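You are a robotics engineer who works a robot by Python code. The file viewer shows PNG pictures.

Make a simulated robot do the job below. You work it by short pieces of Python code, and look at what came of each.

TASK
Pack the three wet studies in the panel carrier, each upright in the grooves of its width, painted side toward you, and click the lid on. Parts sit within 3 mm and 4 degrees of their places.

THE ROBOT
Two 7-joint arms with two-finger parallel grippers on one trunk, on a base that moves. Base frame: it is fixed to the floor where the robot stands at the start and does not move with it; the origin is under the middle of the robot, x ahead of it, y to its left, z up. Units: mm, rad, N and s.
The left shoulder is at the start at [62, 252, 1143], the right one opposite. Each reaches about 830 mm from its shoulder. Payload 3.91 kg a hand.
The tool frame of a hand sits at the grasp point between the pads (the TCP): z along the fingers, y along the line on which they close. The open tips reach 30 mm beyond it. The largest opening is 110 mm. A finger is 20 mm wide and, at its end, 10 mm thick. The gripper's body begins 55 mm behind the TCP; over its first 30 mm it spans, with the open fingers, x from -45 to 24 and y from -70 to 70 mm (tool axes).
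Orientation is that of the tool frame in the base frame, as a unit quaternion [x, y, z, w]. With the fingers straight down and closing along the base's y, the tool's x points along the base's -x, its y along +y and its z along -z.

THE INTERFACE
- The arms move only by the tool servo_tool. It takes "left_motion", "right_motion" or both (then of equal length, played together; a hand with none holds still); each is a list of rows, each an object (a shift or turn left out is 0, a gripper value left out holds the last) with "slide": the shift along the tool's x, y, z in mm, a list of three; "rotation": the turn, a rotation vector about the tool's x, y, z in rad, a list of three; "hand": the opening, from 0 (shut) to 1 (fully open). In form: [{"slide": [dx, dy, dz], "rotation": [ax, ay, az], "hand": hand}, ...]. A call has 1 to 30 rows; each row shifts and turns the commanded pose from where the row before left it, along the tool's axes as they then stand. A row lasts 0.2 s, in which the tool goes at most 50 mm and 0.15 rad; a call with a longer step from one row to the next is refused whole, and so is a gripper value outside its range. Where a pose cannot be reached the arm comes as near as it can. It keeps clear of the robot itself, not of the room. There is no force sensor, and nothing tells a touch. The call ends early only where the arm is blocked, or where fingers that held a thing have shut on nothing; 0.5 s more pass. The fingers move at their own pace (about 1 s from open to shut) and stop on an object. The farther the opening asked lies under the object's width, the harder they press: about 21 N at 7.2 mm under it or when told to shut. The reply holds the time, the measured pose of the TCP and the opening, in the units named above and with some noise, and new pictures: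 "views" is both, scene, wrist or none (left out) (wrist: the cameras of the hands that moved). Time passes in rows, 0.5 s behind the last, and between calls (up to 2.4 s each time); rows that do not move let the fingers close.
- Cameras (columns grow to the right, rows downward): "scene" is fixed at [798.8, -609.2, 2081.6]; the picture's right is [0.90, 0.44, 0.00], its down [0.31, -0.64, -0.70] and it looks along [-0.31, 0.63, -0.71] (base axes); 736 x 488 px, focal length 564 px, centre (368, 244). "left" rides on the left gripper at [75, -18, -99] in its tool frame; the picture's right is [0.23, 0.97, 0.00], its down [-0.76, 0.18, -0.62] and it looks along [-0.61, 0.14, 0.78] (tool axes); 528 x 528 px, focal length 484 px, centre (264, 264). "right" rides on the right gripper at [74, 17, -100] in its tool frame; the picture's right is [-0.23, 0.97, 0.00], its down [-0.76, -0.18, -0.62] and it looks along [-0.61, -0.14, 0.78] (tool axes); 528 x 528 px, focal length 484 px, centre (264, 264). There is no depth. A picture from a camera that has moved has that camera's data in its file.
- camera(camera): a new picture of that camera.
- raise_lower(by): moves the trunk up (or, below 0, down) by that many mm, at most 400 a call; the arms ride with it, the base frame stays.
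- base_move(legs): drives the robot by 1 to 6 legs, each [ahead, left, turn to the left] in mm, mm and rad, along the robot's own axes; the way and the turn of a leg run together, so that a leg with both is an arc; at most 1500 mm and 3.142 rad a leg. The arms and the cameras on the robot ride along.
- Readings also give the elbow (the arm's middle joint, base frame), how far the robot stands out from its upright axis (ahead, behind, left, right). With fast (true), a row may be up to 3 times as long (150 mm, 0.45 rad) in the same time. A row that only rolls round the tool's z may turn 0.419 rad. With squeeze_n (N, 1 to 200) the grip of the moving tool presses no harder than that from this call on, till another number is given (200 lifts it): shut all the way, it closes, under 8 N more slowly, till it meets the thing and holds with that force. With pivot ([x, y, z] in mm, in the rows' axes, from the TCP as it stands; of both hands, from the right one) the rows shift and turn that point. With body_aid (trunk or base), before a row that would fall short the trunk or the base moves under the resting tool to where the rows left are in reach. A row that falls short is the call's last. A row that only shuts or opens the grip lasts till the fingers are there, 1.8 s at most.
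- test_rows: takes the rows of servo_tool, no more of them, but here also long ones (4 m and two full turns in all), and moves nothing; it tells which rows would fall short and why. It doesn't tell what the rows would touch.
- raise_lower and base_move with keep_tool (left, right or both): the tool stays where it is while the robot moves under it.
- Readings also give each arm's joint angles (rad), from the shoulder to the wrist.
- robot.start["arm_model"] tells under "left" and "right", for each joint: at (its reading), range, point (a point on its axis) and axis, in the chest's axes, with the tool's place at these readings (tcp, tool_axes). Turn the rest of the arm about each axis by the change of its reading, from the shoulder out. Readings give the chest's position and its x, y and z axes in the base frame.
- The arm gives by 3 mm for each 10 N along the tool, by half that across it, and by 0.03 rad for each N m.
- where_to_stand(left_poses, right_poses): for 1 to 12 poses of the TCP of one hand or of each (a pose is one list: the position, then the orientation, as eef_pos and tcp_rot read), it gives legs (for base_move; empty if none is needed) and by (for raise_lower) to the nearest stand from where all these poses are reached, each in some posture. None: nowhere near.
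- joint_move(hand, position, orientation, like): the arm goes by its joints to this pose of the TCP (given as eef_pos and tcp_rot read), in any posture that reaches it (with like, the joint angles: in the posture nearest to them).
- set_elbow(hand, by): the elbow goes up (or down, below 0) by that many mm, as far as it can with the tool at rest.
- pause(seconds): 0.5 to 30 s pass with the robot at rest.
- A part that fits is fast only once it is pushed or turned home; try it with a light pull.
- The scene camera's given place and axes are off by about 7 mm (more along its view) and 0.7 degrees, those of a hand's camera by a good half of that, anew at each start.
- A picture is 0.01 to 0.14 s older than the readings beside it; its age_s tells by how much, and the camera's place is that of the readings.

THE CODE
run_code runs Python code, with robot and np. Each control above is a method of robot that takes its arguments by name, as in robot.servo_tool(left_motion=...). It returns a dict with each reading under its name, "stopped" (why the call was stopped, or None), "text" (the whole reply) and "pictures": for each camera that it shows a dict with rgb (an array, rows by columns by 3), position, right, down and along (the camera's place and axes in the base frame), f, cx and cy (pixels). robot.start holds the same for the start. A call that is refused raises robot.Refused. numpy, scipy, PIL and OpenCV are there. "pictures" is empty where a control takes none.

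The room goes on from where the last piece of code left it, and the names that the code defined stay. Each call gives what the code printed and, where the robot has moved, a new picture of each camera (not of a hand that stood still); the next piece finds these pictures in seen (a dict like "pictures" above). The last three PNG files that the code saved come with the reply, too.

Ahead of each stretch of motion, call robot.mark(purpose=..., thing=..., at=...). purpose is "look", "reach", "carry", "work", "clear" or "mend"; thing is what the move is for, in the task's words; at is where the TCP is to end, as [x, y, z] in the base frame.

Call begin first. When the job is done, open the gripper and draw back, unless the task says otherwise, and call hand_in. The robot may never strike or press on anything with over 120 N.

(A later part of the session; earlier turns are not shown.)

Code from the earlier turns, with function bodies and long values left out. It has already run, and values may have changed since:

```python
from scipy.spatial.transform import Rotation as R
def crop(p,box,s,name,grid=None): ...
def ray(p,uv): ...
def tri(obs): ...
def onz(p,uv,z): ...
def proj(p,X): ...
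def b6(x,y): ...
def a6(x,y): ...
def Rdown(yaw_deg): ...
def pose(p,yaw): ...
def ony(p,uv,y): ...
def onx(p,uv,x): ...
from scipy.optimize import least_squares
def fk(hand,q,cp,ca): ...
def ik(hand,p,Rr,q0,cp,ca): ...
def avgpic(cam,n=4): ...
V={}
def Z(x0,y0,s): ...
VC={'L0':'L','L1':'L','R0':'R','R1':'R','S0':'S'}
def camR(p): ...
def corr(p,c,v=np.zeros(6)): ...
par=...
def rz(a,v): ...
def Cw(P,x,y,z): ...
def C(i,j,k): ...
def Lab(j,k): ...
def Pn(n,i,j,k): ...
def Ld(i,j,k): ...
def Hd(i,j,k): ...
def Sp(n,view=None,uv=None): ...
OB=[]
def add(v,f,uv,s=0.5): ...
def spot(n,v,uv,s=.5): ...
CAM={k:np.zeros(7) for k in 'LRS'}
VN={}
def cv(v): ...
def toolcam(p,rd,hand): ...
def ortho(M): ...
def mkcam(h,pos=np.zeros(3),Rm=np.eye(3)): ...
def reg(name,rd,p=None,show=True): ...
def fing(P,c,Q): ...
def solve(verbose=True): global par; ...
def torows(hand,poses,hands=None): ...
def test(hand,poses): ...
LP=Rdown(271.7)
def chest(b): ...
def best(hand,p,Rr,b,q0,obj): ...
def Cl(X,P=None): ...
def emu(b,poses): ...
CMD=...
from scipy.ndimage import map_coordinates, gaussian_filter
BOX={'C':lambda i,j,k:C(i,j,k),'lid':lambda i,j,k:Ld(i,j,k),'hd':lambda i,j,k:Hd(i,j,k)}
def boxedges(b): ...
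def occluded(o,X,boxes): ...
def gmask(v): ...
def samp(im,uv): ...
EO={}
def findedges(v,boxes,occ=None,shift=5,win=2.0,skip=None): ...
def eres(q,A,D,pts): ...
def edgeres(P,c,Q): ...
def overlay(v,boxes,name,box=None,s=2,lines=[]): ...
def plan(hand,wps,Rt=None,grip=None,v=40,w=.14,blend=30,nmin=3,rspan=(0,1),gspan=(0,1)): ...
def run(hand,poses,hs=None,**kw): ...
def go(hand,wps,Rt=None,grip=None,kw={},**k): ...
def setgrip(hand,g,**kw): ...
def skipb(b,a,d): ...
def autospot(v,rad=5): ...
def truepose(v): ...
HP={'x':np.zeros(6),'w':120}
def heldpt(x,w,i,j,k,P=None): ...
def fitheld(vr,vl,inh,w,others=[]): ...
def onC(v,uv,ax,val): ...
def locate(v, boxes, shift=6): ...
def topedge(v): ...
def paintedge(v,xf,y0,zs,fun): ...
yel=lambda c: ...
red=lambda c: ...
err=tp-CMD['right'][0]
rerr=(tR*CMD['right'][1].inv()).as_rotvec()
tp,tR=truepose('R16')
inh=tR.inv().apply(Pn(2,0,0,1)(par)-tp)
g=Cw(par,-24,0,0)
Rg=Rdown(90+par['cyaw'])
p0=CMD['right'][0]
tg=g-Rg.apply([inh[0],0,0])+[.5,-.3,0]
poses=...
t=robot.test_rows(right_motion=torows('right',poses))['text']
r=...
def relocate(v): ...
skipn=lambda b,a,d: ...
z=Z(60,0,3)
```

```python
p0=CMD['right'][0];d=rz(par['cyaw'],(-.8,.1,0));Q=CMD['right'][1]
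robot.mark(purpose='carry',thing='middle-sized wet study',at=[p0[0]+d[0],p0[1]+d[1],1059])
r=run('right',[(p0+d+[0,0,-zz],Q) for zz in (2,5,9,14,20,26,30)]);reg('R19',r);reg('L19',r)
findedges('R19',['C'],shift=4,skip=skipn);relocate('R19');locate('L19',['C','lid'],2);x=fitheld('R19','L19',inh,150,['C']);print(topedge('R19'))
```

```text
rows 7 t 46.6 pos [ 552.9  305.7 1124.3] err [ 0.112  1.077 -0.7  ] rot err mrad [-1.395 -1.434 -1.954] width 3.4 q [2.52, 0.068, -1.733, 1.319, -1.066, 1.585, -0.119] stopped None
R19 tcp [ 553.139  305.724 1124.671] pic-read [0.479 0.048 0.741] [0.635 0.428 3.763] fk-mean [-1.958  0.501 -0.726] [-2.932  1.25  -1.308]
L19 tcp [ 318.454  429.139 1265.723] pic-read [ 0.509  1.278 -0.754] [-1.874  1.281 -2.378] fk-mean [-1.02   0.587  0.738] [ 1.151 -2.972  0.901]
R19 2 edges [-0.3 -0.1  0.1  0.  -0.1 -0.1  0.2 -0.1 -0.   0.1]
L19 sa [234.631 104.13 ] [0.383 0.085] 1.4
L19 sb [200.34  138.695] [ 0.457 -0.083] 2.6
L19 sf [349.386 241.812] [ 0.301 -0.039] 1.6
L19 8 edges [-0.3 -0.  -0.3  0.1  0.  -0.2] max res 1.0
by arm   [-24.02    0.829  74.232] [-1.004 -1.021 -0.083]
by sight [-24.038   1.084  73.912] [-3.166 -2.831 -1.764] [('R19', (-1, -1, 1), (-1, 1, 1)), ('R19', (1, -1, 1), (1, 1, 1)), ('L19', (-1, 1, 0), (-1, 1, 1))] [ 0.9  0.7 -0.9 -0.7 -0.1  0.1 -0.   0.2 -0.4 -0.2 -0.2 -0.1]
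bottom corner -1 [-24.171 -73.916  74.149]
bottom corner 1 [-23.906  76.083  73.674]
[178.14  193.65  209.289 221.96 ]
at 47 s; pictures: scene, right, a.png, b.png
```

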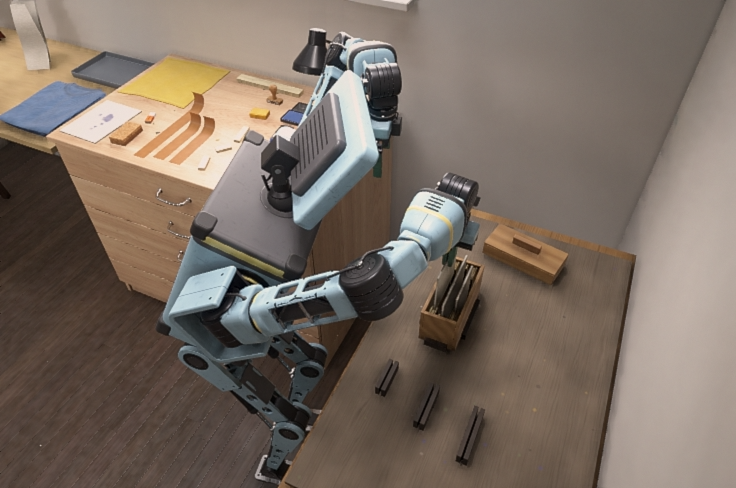

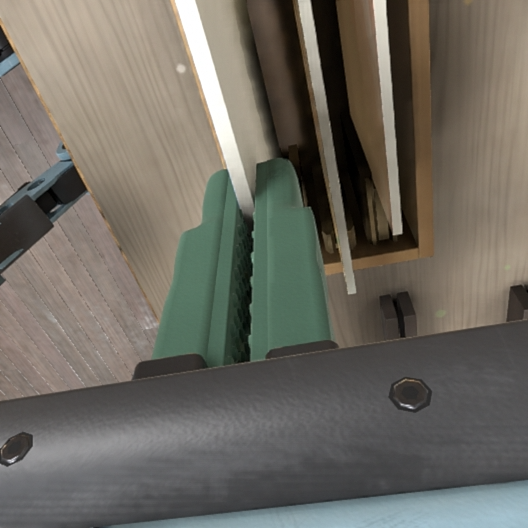

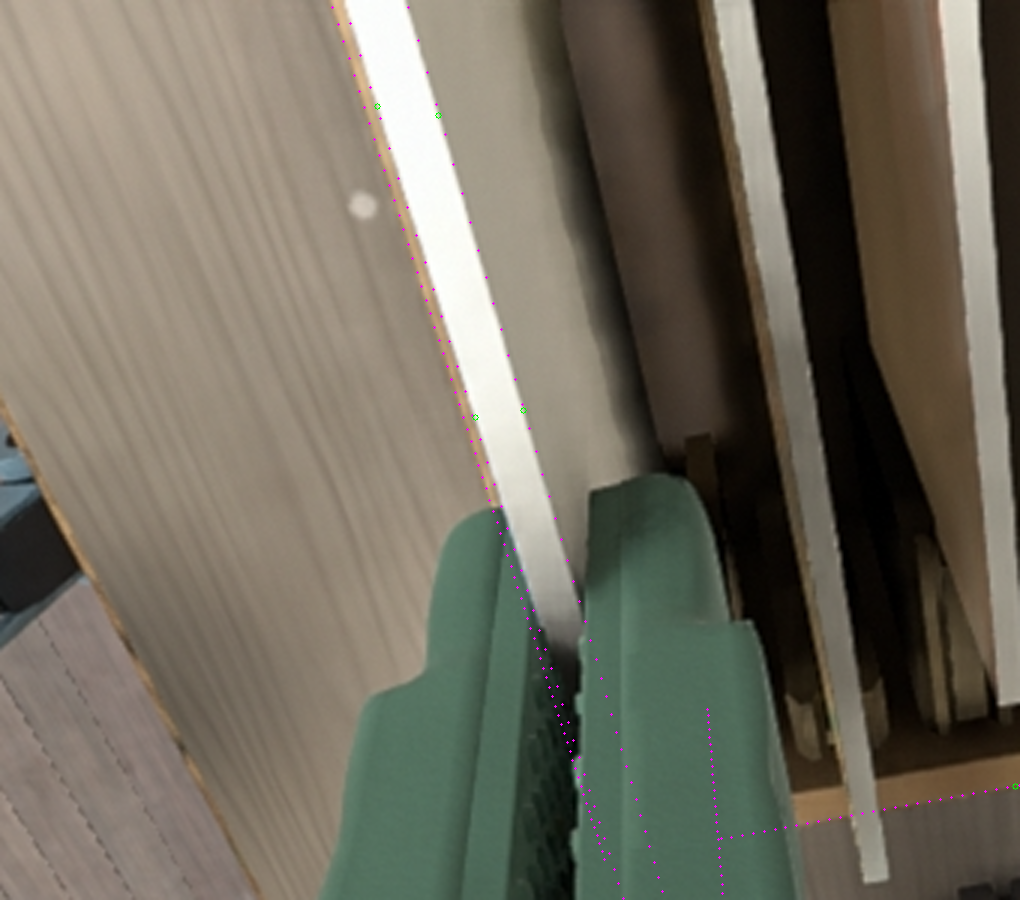

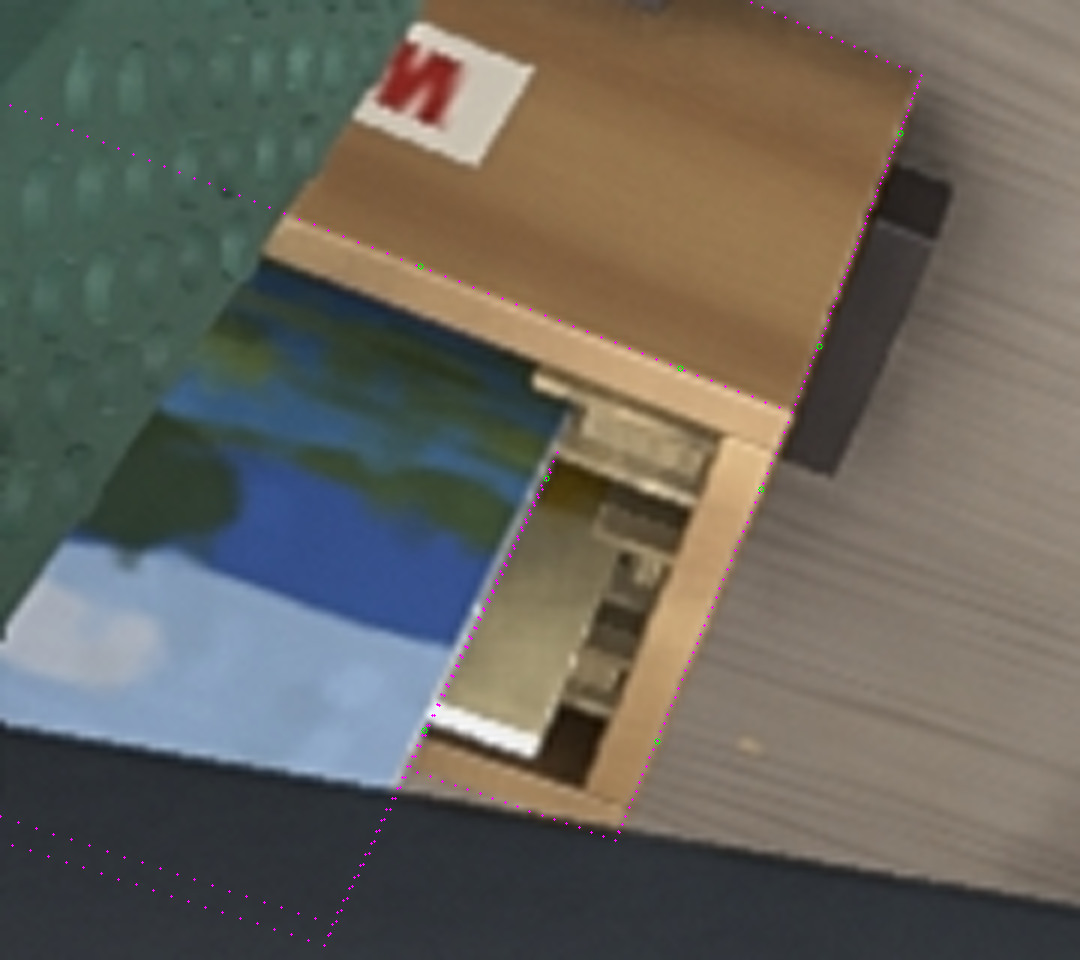

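```python
p0=CMD['right'][0]
r=go('right',[p0+[-.2,0,-67]],v=12);reg('R20',r);print(topedge('R20'))
assert r['right_eef_pos'][2]<1060.5 and np.abs(topedge('R20')-topedge('R19')).max()<1.5
p0=CMD['right'][0].copy()
robot.mark(purpose='clear',thing='middle-sized wet study',at=[p0[0],p0[1],1140])
r=setgrip('right',13/110)
r=go('right',[[p0[0],p0[1],1140]],v=25);reg('R21',r);reg('L21',r);last=r
hz=par['zt']+par['lH']+par['hH']
print(robot.where_to_stand(left_poses=[pose((699,580.5,990),169.8),pose((699,580.5,1080),169.8),pose((577,306,1150),271.6),pose((577,306,1085),271.6)])['text'])
crop(V['L21'],(0,160,180,320),6,'b.png',10)
```

```text
rows 8 t 48.6 pos [ 551.6  303.3 1058.3] err [-0.988 -1.323  0.3  ] rot err mrad [-1.395 -1.434 -1.954] width 3.4 q [2.429, 0.091, -1.785, 1.424, -1.148, 1.468, -0.065] stopped None
R20 tcp [ 551.718  303.601 1059.074] pic-read [0.235 0.601 1.548] [ 1.288 -2.534  4.587] fk-mean [-1.177  1.504 -0.974] [ 0.888  2.767 -1.111]
[177.42  193.089 208.941 221.302]
rows 1 t 49.4 pos [ 551.6  303.2 1058.3] err [-0.988 -1.423  0.3  ] rot err mrad [ 1.434 -1.395 -1.954] width 13.1 q [2.429, 0.091, -1.785, 1.424, -1.15, 1.468, -0.065] stopped None
rows 6 t 51.0 pos [ 550.1  305.5 1141.1] err [-2.488  0.877  1.1  ] rot err mrad [-1.395 -1.434 -1.954] width 13.1 q [2.543, 0.066, -1.723, 1.299, -1.049, 1.607, -0.129] stopped None
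R21 tcp [ 551.446  304.529 1141.228] pic-read [ 2.693 -1.943  0.257] [ 1.601 -0.365  2.902] fk-mean [-1.029  0.848 -1.645] [-0.038 -1.05  -1.319]
L21 tcp [ 318.258  429.09  1265.825] pic-read [ 0.515  1.379 -0.749] [-1.899  1.192 -2.315] fk-mean [-1.074  0.554  0.827] [ 1.239 -3.346  0.913]
legs: [[0.0, 0.0, -1.047]]
by: 0.0
at 51 s; pictures: scene, right, b.png
```

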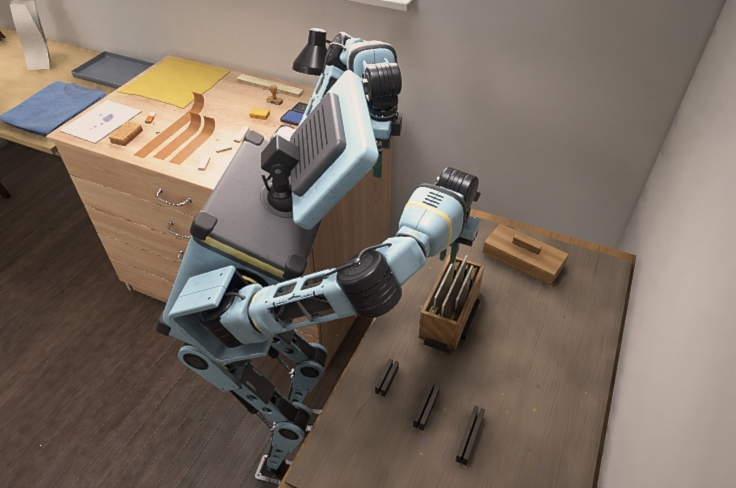

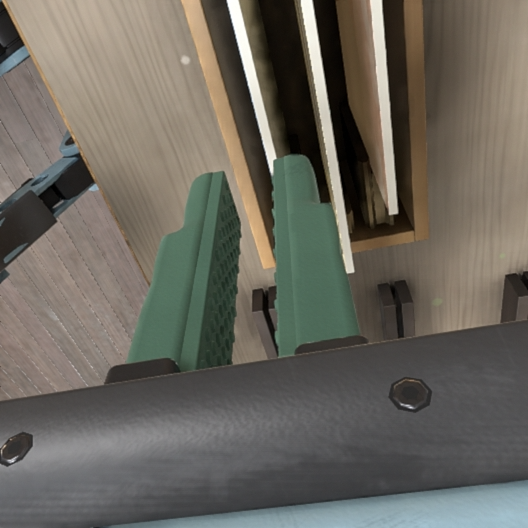

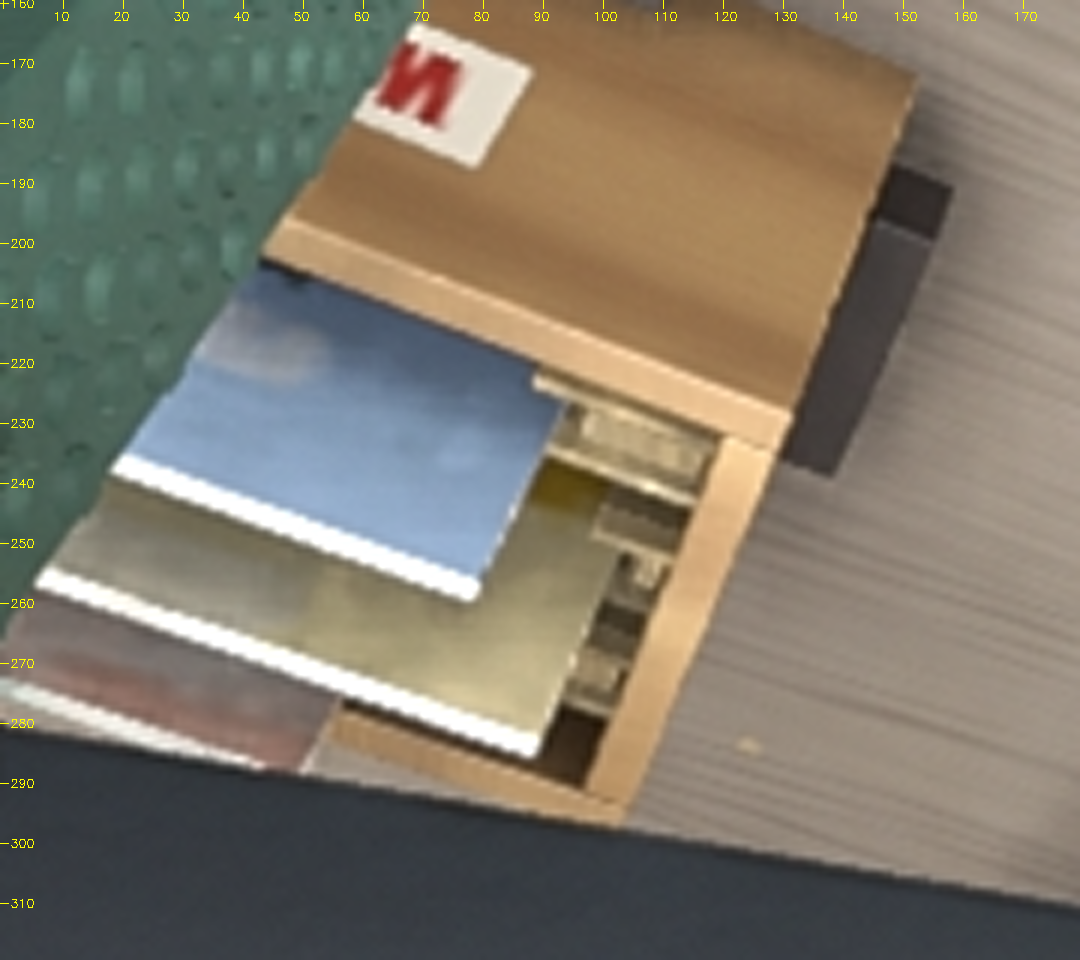

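```python
findedges('R21',['C'],shift=4,skip=lambda b,a,d:skipb(b,a,d) or a[2]!=d[2]);spot('sc','R21',(185.2,60.3));relocate('R21');VN['L21']=VN['L19'].copy();EO['L21']=[];autospot('L21');findedges('L21',['C','lid'],shift=1,skip=lambda b,a,d:skipb(b,a,d) or (b=='C' and a[0]==1 and d[0]==1));relocate('L21')
for gx,w in ((-24,150),(0,180),(24,120)):
    x0=np.array([gx,0,8,0,0,0.]);HP.update(x=x0.copy(),w=w);es=[]
    for v in ('R21','L21'):
        keep=EO[v];findedges(v,['H'],shift=2,win=1.5,skip=lambda b,a,d:a[2]==0 or d[2]==0);es+=[(v,e) for e in EO[v] if e[0]=='H'];EO[v]=keep
    f=lambda x:np.concatenate([eres(cv(v),heldpt(x,w,*e[1]),heldpt(x,w,*e[2]),e[5])/.5 for v,e in es]+[(x-x0)/[5,1,5,.02,.002,.02]])
    rr=least_squares(f,x0);print(w,len(es),rr.x[:3],np.degrees(rr.x[3:]))
b0=np.array([88.5,145,.264]);CMD['left']=[V['L21']['tp'].copy(),V['L21']['tR'],1.0]
lp=[((699,580.5,1060),Rdown(169.8)),((699,580.5,988),Rdown(169.8)),((699,580.5,1040),Rdown(169.8)),((670,520,1150),Rdown(200)),((577,306,1150),LP),((577,306,1080),LP),((577,306,1200),LP)]
for hd in (-.35,-.45,-.55,-.783):
    print(hd);test('left',emu((88,145,hd),lp))
```

```text
R21 2 edges [ 0.1 -1.   1.6  0.2  0.1 -0.1  0.1  0.  -0.8 -0.3  0.6  0.5]
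L21 sa [234.584 104.223] [ 0.032 -0.163] 1.4
L21 sb [200.281 138.952] [ 0.086 -0.104] 2.6
L21 sf [349.281 241.883] [ 0.093 -0.178] 1.6
L21 9 edges [-0.3  0.  -0.2  0.2 -0.1 -0.1 -0.1  0.3 -0.1  0.2 -0.1  0.3 -0.1 -0.1 -0.2 -0.2 -0.2 -0.1 -0.2  0.4 -0.7 -1.   0.5  0.5  0.1  0.5  0.2 -0.8 -0.
  0.4]
150 4 [-24.417  -0.      7.481] [-0.122 -0.001  0.01 ]
180 4 [ 0.631 -0.     7.229] [-0.063 -0.     0.037]
120 2 [24.086  0.     8.098] [-0.017  0.     0.049]
-0.35
every row is in reach
-0.45
every row is in reach
-0.55
left hand would fall short: row 1, 2, 3 (row 1: joint 7 at its end (1 is at the shoulder); short by 9.0 mm and 0.0 rad; another posture of the arm reaches the last pose; with body_aid the robot looks for a place from which the rows are in reach)
-0.783
left hand would fall short: row 1, 2, 3 (row 1: joint 6, 7 at its end (1 is at the shoulder); short by 58.0 mm and 0.07 rad; another posture of the arm reaches the last pose; with body_aid the robot looks for a place from which the rows are in reach)
at 51 s; pictures: scene
```

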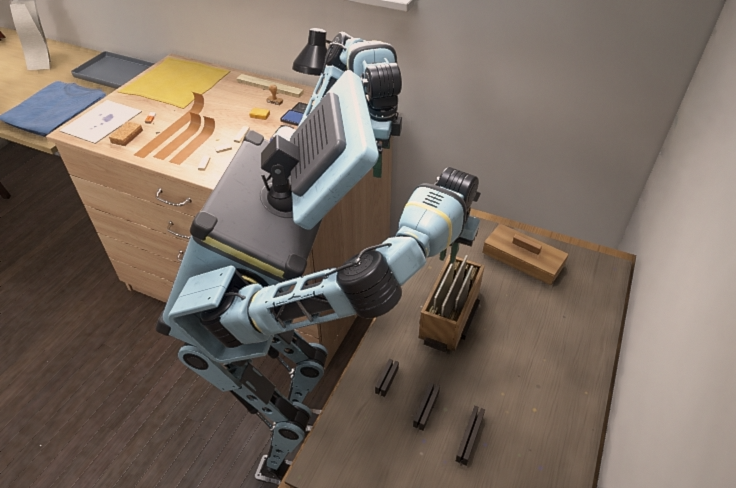

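```python
for b in ((88,145,-.25),(88,145,-.32),(88,145,-.4),(88,165,-.35),(88,165,-.42)):
    for yaw in (167.5,164):
        l2=[(p,Rdown(yaw)) for p,_ in lp[:3]]+lp[3:]
        print(b,yaw,robot.test_rows(left_motion=torows('left',emu(b,l2)))['text'][:140])
l3=[((580,400,1200),Rdown(260))]+[(p,Rdown(349.8)) for p,_ in lp[:3]]+[((670,520,1150),Rdown(330))]+lp[4:]
test('left',emu((88,145,-.38),l3))
```

```text
(88, 145, -0.25) 167.5 left hand would fall short: row 1, 2, 3 (row 1: joint 7 at its end (1 is at the shoulder); short by 15.0 mm and 0.0 rad; another posture of 
(88, 145, -0.25) 164 left hand would fall short: row 1, 2, 3 (row 1: joint 7 at its end (1 is at the shoulder); short by 32.0 mm and 0.0 rad; another posture of 
(88, 145, -0.32) 167.5 left hand would fall short: row 1, 2, 3 (row 1: joint 7 at its end (1 is at the shoulder); short by 10.0 mm and 0.0 rad; another posture of 
(88, 145, -0.32) 164 left hand would fall short: row 1, 2, 3 (row 1: joint 7 at its end (1 is at the shoulder); short by 32.0 mm and 0.0 rad; another posture of 
(88, 145, -0.4) 167.5 left hand would fall short: row 1, 2, 3 (row 1: joint 7 at its end (1 is at the shoulder); short by 10.0 mm and 0.0 rad; another posture of 
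(88, 145, -0.4) 164 left hand would fall short: row 1, 2, 3 (row 1: joint 7 at its end (1 is at the shoulder); short by 32.0 mm and 0.0 rad; another posture of 
(88, 165, -0.35) 167.5 every row is in reach
(88, 165, -0.35) 164 left hand would fall short: row 1, 2, 3 (row 1: joint 7 at its end (1 is at the shoulder); short by 11.0 mm and 0.0 rad; another posture of 
(88, 165, -0.42) 167.5 every row is in reach
(88, 165, -0.42) 164 left hand would fall short: row 1, 2, 3 (row 1: joint 7 at its end (1 is at the shoulder); short by 11.0 mm and 0.0 rad; another posture of 
every row is in reach
at 51 s; pictures: scene
```

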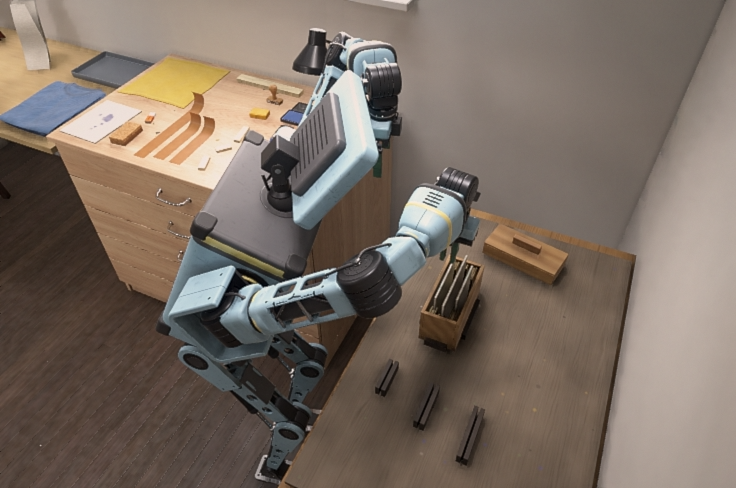

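```python
robot.mark(purpose='reach',thing='lid',at=[445,238,1266])
r=robot.base_move(legs=[[-1,9,-0.655]]);print(r['text'])
reg('R22',r);reg('L22',r)
CMD={'right':[V['R22']['tp'].copy(),V['R22']['tR'],13/110],'left':[V['L22']['tp'].copy(),V['L22']['tR'],1.0]}
test('left',lp)
V['S22']=robot.camera(camera='scene')['pictures']['scene']
```

```text
t: 53.3
left_eef_pos: [440.0, 246.9, 1267.5]
left_tcp_rot: [0.181, 0.984, -0.001, 0.0]
left_width: 109.9
left_joint angles: [0.112, 2.327, 1.204, 2.012, -0.611, 1.763, -2.005]
left_elbow: [402.0, 541.3, 1372.3]
right_eef_pos: [555.9, 10.5, 1139.8]
right_tcp_rot: [0.885, 0.466, 0.0, 0.001]
right_width: 13.1
right_joint angles: [2.543, 0.066, -1.723, 1.3, -1.049, 1.607, -0.129]
right_elbow: [330.4, -199.9, 1302.7]
trunk travel left (down, up): [-406.0, 108.0]
robot x, y, heading: [85.4, 151.4, -0.362]
stands out: [549.0, 289.0, 548.0, 316.0]
chest position: [128.2, 139.2, 1152.4]
chest axes: [[0.839, -0.3187, -0.4411], [0.3551, 0.9348, -0.0001], [0.4124, -0.1566, 0.8975]]
R22 tcp [ 555.84    10.195 1140.026] pic-read [-0.12  -0.609  0.452] [-0.089  0.162  3.719] fk-mean [0.318 0.703 0.12 ] [-0.715 -0.63  -1.986]
L22 tcp [ 440.325  247.635 1266.46 ] pic-read [ 0.65   1.47  -2.079] [1.993 0.682 0.303] fk-mean [0.339 0.736 0.893] [-0.472 -3.101  2.195]
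every row is in reach
at 53 s; pictures: scene, right, left
```

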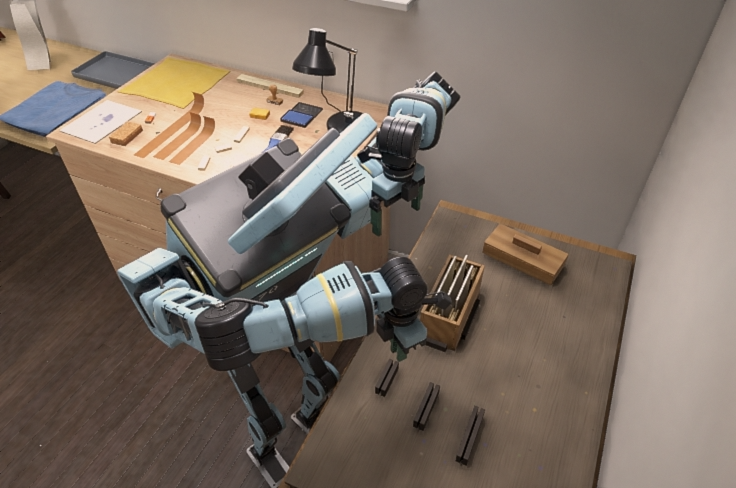

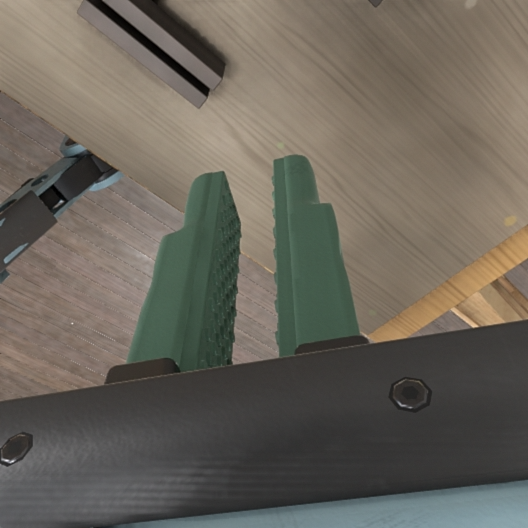

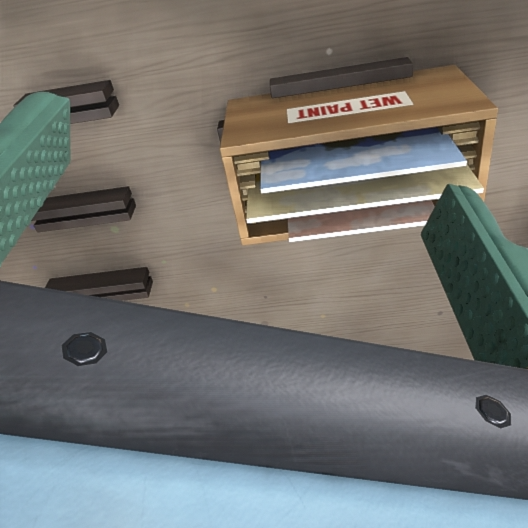

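```python
skipf=lambda b,a,d:skipb(b,a,d) or (b=='C' and a[0]==1 and d[0]==1)
findedges('L22',['C'],shift=4,skip=skipf);autospot('L22');relocate('L22')
for v in ('L7','L8','L12','L13','L14','L18','L19','R5','R17','R20','R22'):
    VC.pop(v,None);EO.pop(v,None);OB[:]=[o for o in OB if o[0]!=v]
solve()
RL=Rdown(par['la']+270);tg=np.array([par['lx'],par['ly'],1040.])
poses,hs=plan('left',[tg+[-10,-12,60],tg],RL,40/110,v=45,blend=60)
t=robot.test_rows(left_motion=torows('left',poses))['text'];print(t)
if t.startswith('every'):
    robot.mark(purpose='reach',thing='lid',at=[tg[0],tg[1],990])
    r=run('left',poses,hs);reg('L23',r);findedges('L23',['lid','hd'],shift=8);relocate('L23');overlay('L23',['lid','hd'],'a.png')
```

```text
L22 sc [329.138  51.413] [ 0.325 -0.45 ] 1.6
L22 se [323.056 316.238] [ 0.513 -1.543] 1.2
L22 sg [214.127 289.723] [-0.009 -0.792] 1.4
L22 5 edges [-0.5 -0.3 -0.7 -0.7 -0.  -0.2  0.2  0.6 -0.5  1.9  0.6  0.7  0.4 -0.6  0.6  0.  -0.1 -0.1  0.5  0.8 -0.5 -0.4]
zt=910.91±0.9 cx=577.10±0.3 cy=306.28±0.4 cyaw=1.56±0.1 cW=96.09±0.2 cL=209.85±0.3 cH=103.61±0.4 ph=129.67±0.4 pt=3.99±0.0 p1x=513.49±0.3 p1y=53.93±0.4 p1a=1.52±0.1 p1w=120.02±0.3 p2x=624.29±0.3 p2y=26.80±0.4 p2a=1.54±0.1 p2w=149.51±0.3 p3x=734.77±0.4 p3y=4.85±0.5 p3a=1.53±0.1 p3w=179.80±0.4 lx=699.14±0.7 ly=580.85±0.8 la=-100.19±0.2 lW=96.02±0.4 lL=209.96±0.8 lH=44.68±0.4 hW=14.17±0.4 hL=79.01±0.6 hH=25.06±0.5 labw=100.49±0.3 labz0=45.55±0.5 labz1=76.33±0.5 fw=9.55±0.1 fo=55.43±0.2 fz=29.93±0.5
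L [0.67  5.934 4.493] [-0.138  0.013 -0.289] 0.0008
R [2.715 0.084 3.313] [ 0.09  -0.118 -0.008] -0.0003
S [-0.897 -6.634  8.366] [ 0.163 -0.103  0.531] -0.0005
  R14 [-0.353  0.358  0.238] [ 0.414 -0.122 -0.198]
  R15 [0.098 0.095 0.249] [-0.135 -0.601  0.338]
  R16 [0.034 0.013 0.06 ] [ 0.003  0.075 -0.115]
  R18 [-0.019 -0.31  -0.836] [-0.339  0.179 -0.698]
  R19 [-0.147 -0.051  0.003] [-0.074 -0.095 -0.02 ]
  R21 [ 0.133  0.042 -1.264] [ 0.499  0.087 -0.013]
  L21 [ 0.034 -0.429  0.313] [ 0.455 -0.13  -0.444]
  L22 [-0.487 -0.426  0.327] [-0.505 -0.192 -0.113]
rms 0.6880970948230629 cost 114.72848026357605
10 S0 [482.667 252.333] [-0.079  1.282]
84 L1 [298.667 320.333] [ 0.486 -1.287]
90 L1 [356.167 321.667] [ 0.133 -1.556]
every row is in reach
rows 14 t 56.4 pos [ 696.9  581.8 1042.6] err [-2.238  0.946  2.6  ] rot err mrad [ 0.355  3.984 -0.358] width 41.0 q [-0.185, 1.7, 0.796, 1.452, -1.485, 1.733, -2.985] stopped None
L23 tcp [ 696.838  581.877 1041.468] pic-read [-0.124  0.155 -2.264] [ 2.863  3.601 -2.382] fk-mean [ 0.311 -0.319  0.483] [-0.451 -2.903 -0.928]
L23 4 edges [ 2.1 -0.7  1.7  0.   1.  -0.4 -0.4 -0.5  0.3 -0.  -0.5 -1.2  2.4  2.2]
at 56 s; pictures: scene, left, a.png
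```

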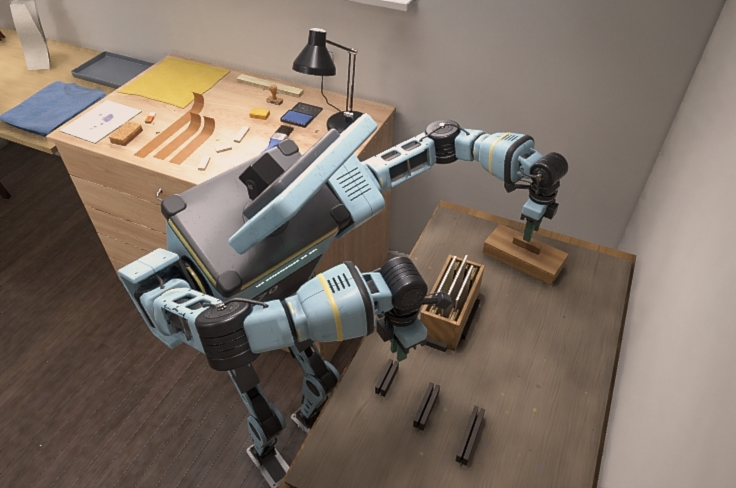

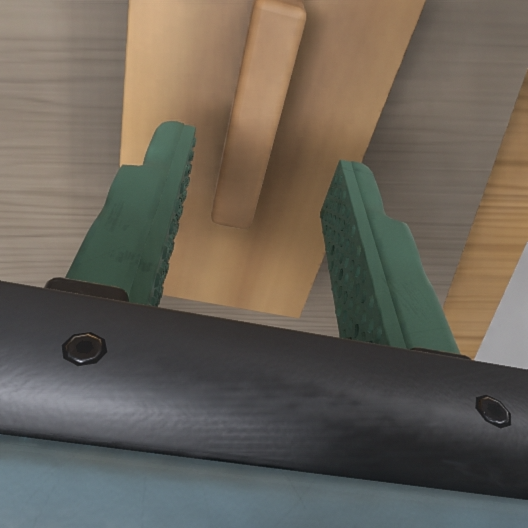

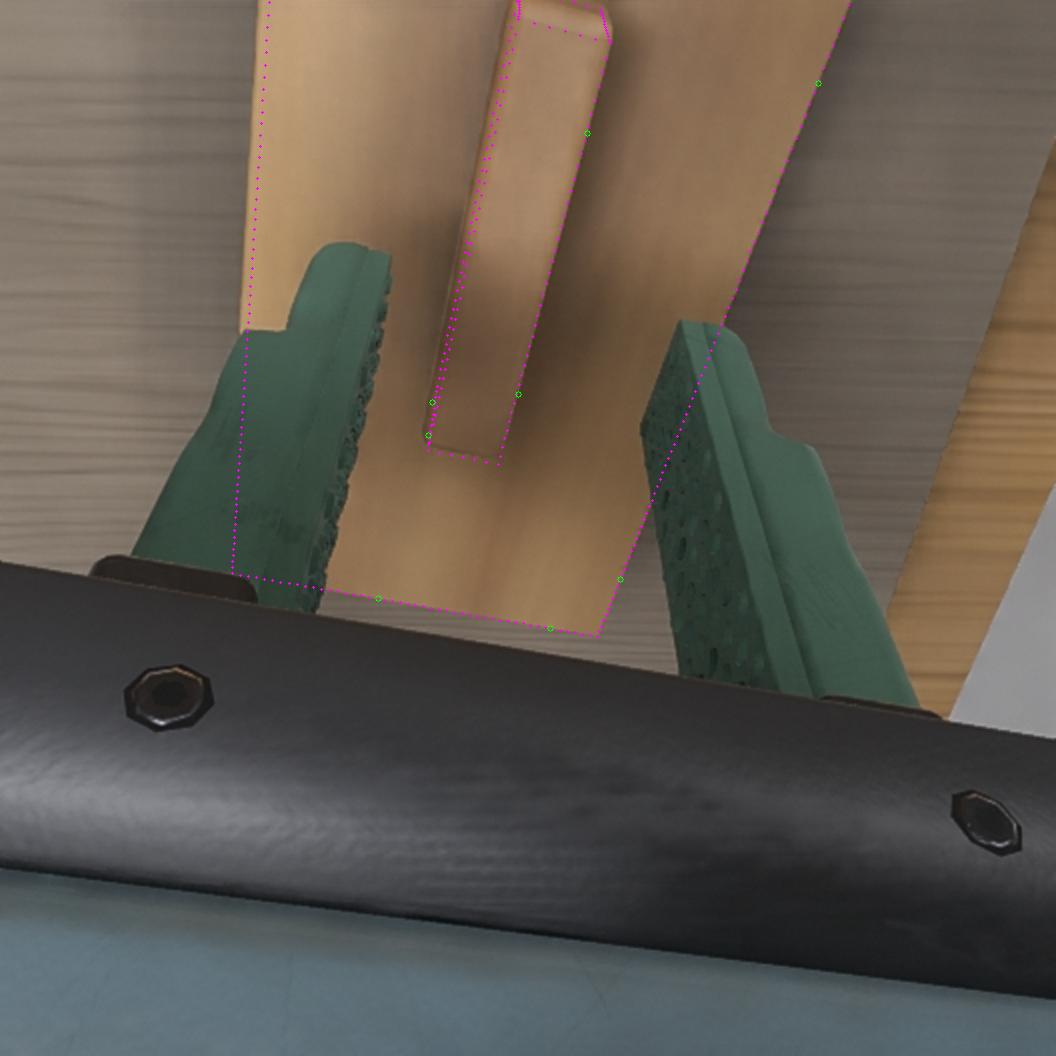

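```python
def enh(im):
    im=np.asarray(im,float);return np.clip((im-im.mean((0,1)))*1.8+im.mean((0,1)),0,255)
crop(enh(V['L23']['rgb']),(110,0,440,330),3,'a.png',20)
crop(V['L21'],(190,250,320,340),8,'b.png',10)
overlay('L1',['lid','hd'],'c.png',box=(285,180,455,360),s=6)
```

```text
at 56 s; pictures: a.png, b.png, c.png
```

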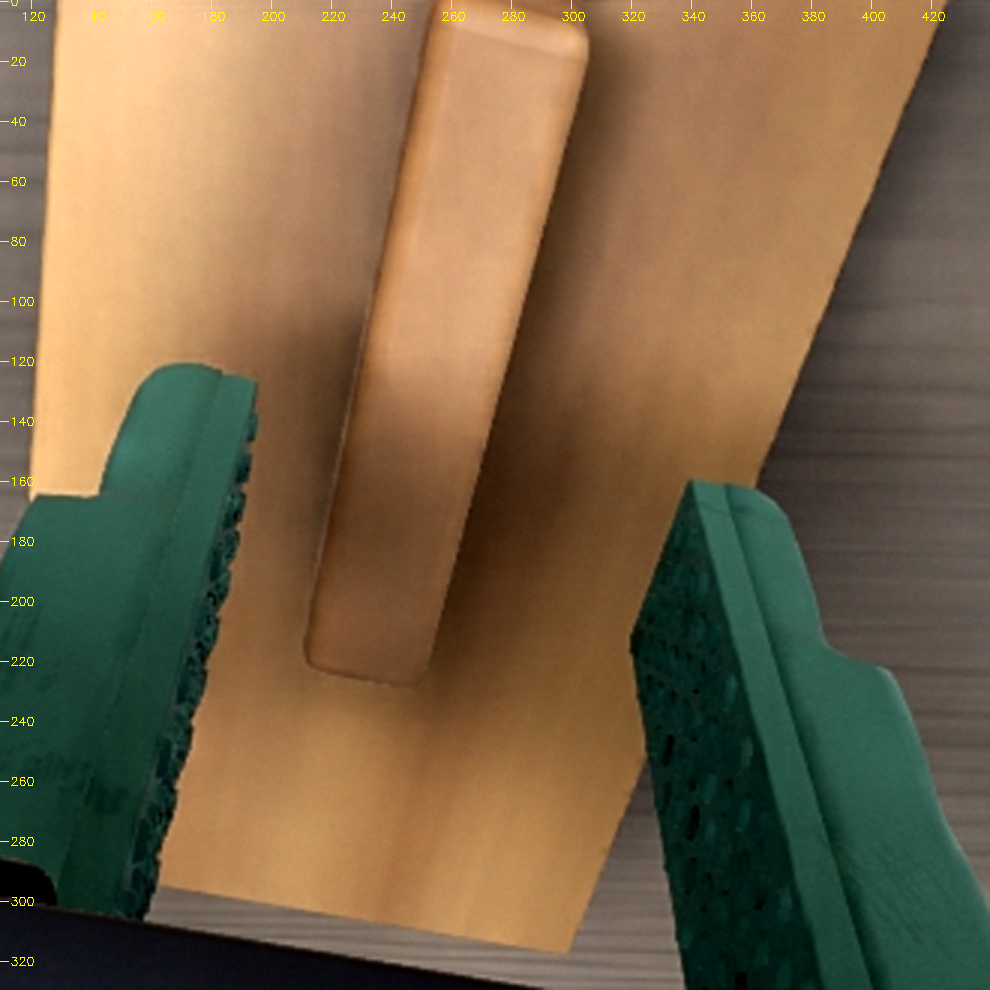

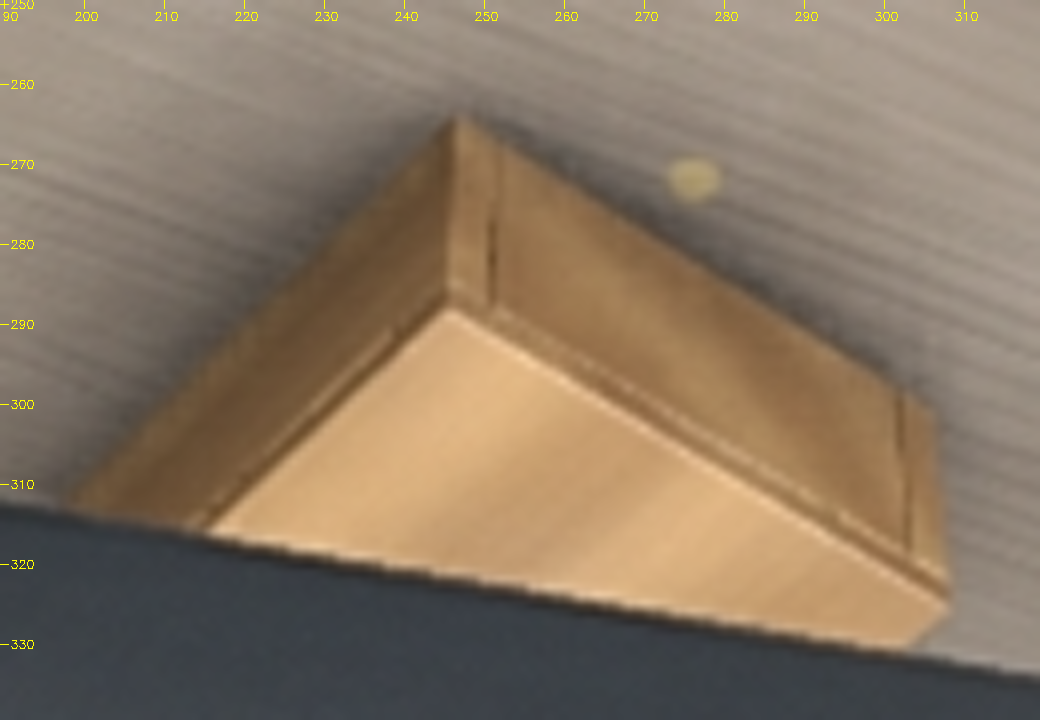

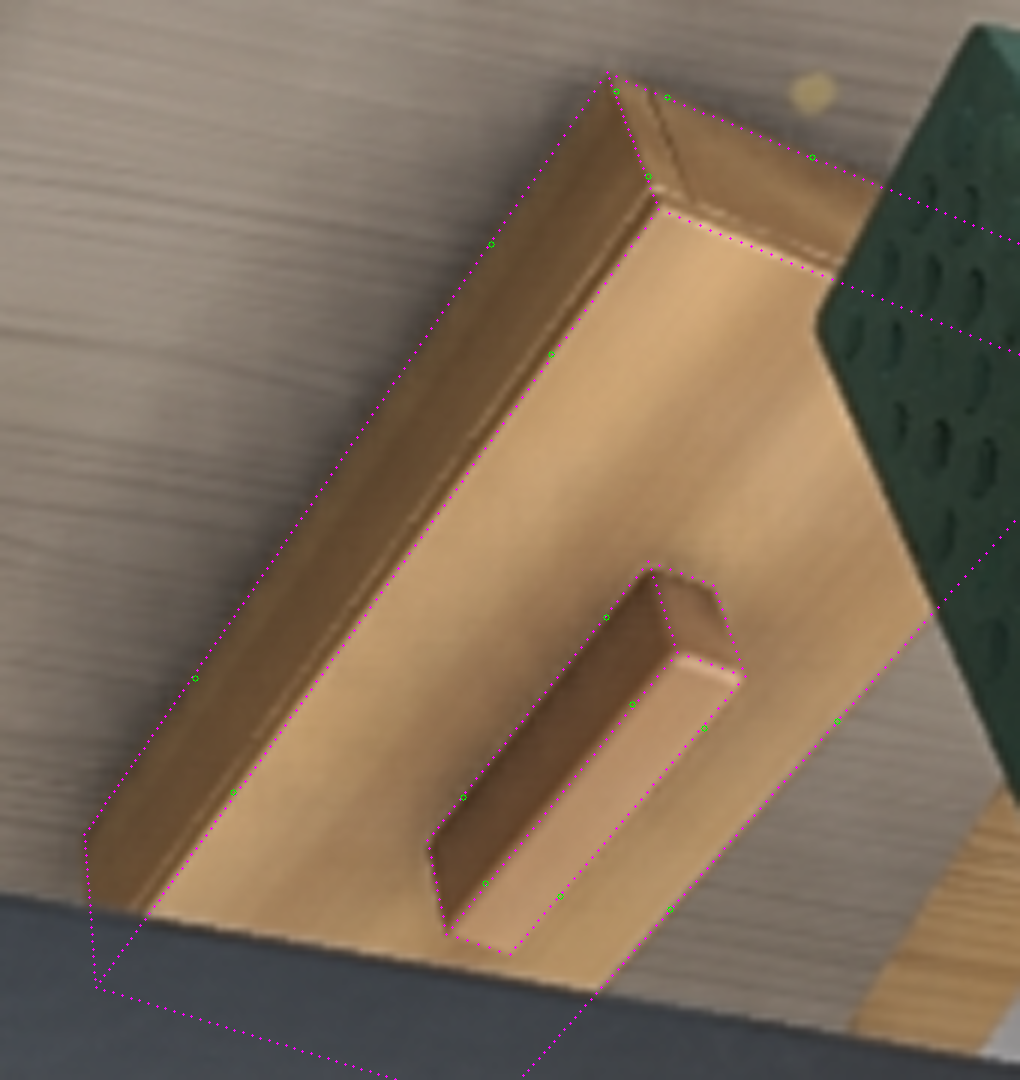

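```python
def refine(v,a,b,win=2.5):
    im=gaussian_filter(np.asarray(V[v]['rgb'],float),(.6,.6,0));a=np.array(a,float);b=np.array(b,float);L=np.linalg.norm(b-a);dd=(b-a)/L;nn=np.array([-dd[1],dd[0]])
    s=np.linspace(0,L,60);ss=np.arange(-win,win+.01,.1);pts=a+s[:,None,None]*dd+ss[None,:,None]*nn
    g=gaussian_filter(np.linalg.norm(samp(im,pts+.5*nn)-samp(im,pts-.5*nn),axis=-1),(1,4));o=ss[g.argmax(1)];w=np.ones(60,bool)
    for it in range(4):
        pf=np.polyfit(s[w],o[w],1);res=o-np.polyval(pf,s);w=np.abs(res)<max(.3,2*np.median(np.abs(res)))
    return np.array([a+dd*x+nn*np.polyval(pf,x) for x in (.1*L,.9*L)])
def medge(v,b,a,d,p,q,win=2.5): return (b,a,d,BOX[b](*a),BOX[b](*d),refine(v,p,q,win))
z=Z(110,0,3)
EO['L23']=[medge('L23','lid',(1,-1,1),(1,1,1),z(57,10),z(33,480)),medge('L23','lid',(-1,-1,1),(-1,1,1),z(942,10),z(763,470)),medge('L23','lid',(-1,1,1),(1,1,1),z(180,888),z(555,953)),
 medge('L23','hd',(1,-1,1),(1,1,1),z(424,40),z(308,630)),medge('L23','hd',(-1,-1,1),(-1,1,1),z(581,90),z(436,640))]
add('L23',Hd(0,1,1),z(365,679),2);add('L23',Hd(0,-1,1),z(508,38),2)
solve()
tp,tR=truepose('L23');print(tp,tp-CMD['left'][0],(tR*CMD['left'][1].inv()).as_rotvec()*1000);print('lid top centre in tool',tR.inv().apply(Ld(0,0,1)(par)-tp))
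overlay('L23',['lid','hd'],'a.png');cL=corr(mkcam('L'),CAM['L']);print(proj(cL,[(9.55,-20.9,30),(9.55,20.9,30),(-9.55,20.9,30)]),z(257,380),z(690,479),z(630,640))
```

```text
zt=911.44±0.9 cx=577.06±0.2 cy=305.98±0.3 cyaw=1.55±0.1 cW=95.95±0.2 cL=209.53±0.3 cH=103.31±0.3 ph=129.28±0.4 pt=3.98±0.0 p1x=513.53±0.3 p1y=53.96±0.4 p1a=1.52±0.1 p1w=119.91±0.3 p2x=624.21±0.3 p2y=26.83±0.4 p2a=1.54±0.1 p2w=149.39±0.3 p3x=734.53±0.4 p3y=4.92±0.5 p3a=1.52±0.1 p3w=179.63±0.4 lx=698.65±0.6 ly=580.02±0.7 la=-100.34±0.1 lW=96.45±0.4 lL=209.02±0.7 lH=45.00±0.4 hW=15.41±0.2 hL=78.49±0.6 hH=24.86±0.4 labw=100.35±0.3 labz0=45.37±0.5 labz1=76.09±0.5 fw=9.52±0.1 fo=55.28±0.2 fz=29.91±0.5
L [0.711 5.758 5.049] [-0.17  -0.008 -0.272] 0.0004
R [ 2.702 -0.002  3.601] [ 0.059 -0.121 -0.008] -0.0006
S [-0.52  -5.607 10.075] [ 0.195 -0.116  0.518] -0.0003
  R15 [0.047 0.123 0.325] [-0.118 -0.675  0.355]
  R16 [-0.029  0.031  0.129] [-0.048 -0.063 -0.149]
  R18 [-0.006 -0.427 -0.767] [-0.483  0.199 -0.679]
  R19 [-0.133 -0.175  0.111] [-0.208 -0.091  0.062]
  R21 [ 0.158 -0.094 -1.199] [ 0.372  0.092 -0.015]
  L21 [ 0.097 -0.694  0.392] [ 0.559 -0.523 -0.417]
  L22 [-0.512 -0.502  0.333] [-0.425 -0.193 -0.211]
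  L23 [ 1.196  1.497 -2.338] [-0.247  1.106  0.447]
rms 0.7216815406395668 cost 133.8403050288411
10 S0 [482.667 252.333] [-0.054  1.332]
84 L1 [298.667 320.333] [ 0.342 -1.791]
90 L1 [356.167 321.667] [-0.166 -1.796]
[ 698.051  583.512 1039.146] [-1.087  2.658 -0.854] [ 2.944  5.601 -1.206]
lid top centre in tool [-1.709 -3.491 82.698]
[[196.952 126.57 ]
 [339.454 158.712]
 [319.595 212.646]] (195.66666666666669, 126.66666666666667) (340.0, 159.66666666666666) (320.0, 213.33333333333334)
at 56 s; pictures: a.png
```

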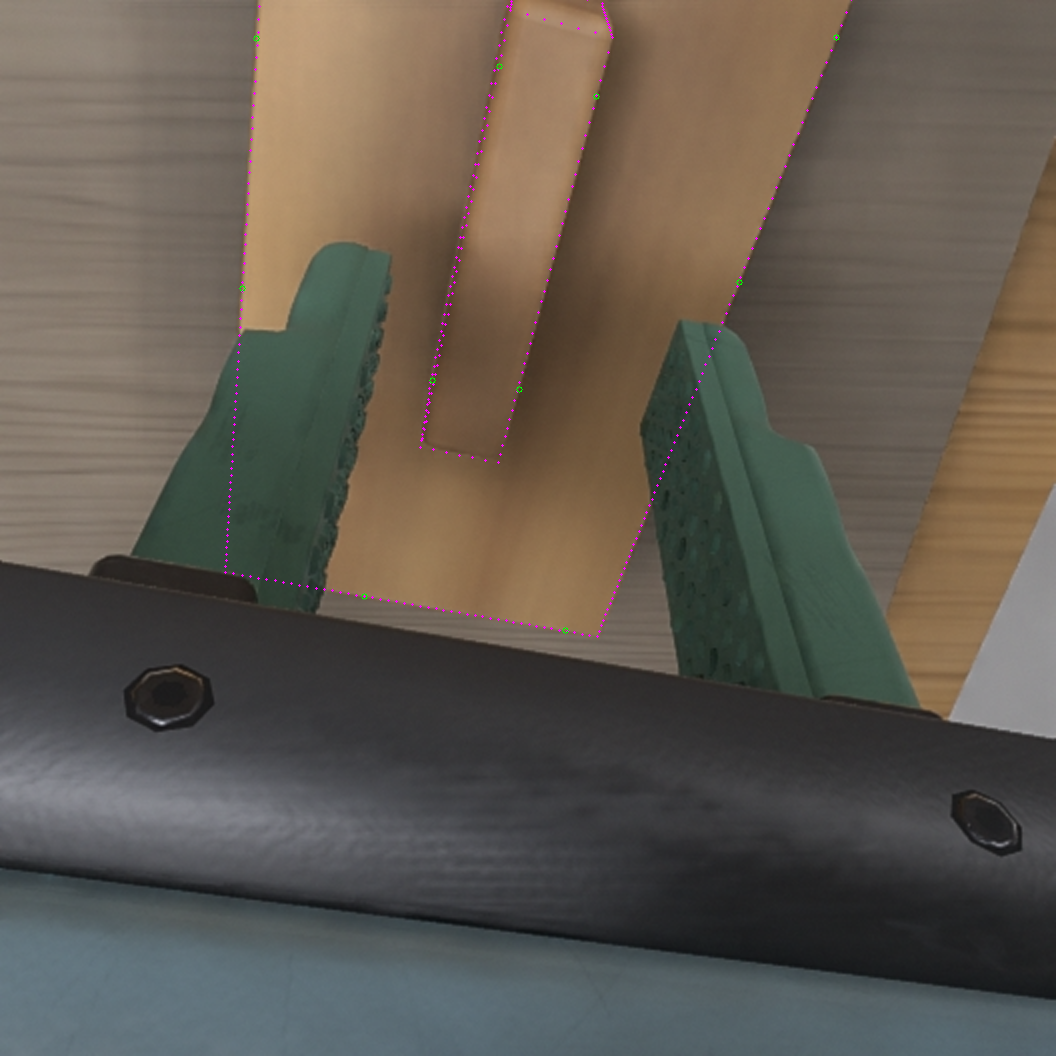

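```python
err=tp-CMD['left'][0];rerr=(tR*CMD['left'][1].inv()).as_rotvec()
tg=Ld(0,0,1)(par)+[0,0,32.5]-err*[.7,.7,1];print(tg)
poses,hs=plan('left',[tg],R.from_rotvec(-rerr*.5)*Rdown(par['la']+270),32/110,v=18)
t=robot.test_rows(left_motion=torows('left',poses))['text'];print(t)
if t.startswith('every'):
    r=run('left',poses,hs);reg('L24',r);findedges('L24',['lid'],shift=6,win=5);relocate('L24');overlay('L24',['lid','hd'],'a.png')
    tp,tR=truepose('L24');print('lid top centre in tool',tR.inv().apply(Ld(0,0,1)(par)-tp))
```

```text
[699.409 578.156 989.787]
every row is in reach
rows 6 t 57.8 pos [698.9 577.  993.3] err [-0.509 -1.156  3.513] rot err mrad [ 0.93  -3.174  1.558] width 34.3 q [-0.246, 1.677, 0.735, 1.489, -1.492, 1.599, -2.969] stopped None
L24 tcp [698.547 577.156 992.147] pic-read [-0.706  0.313 -2.306] [ 0.151  3.425 -4.728] fk-mean [ 1.557 -1.273  0.548] [-1.853 -1.94   0.208]
L24 1 edges [ 0.7  0.3 -0.2 -0.   0.1  0.2  0.3 -0.2]
lid top centre in tool [ 0.559  2.181 35.993]
at 58 s; pictures: scene, left, a.png
```

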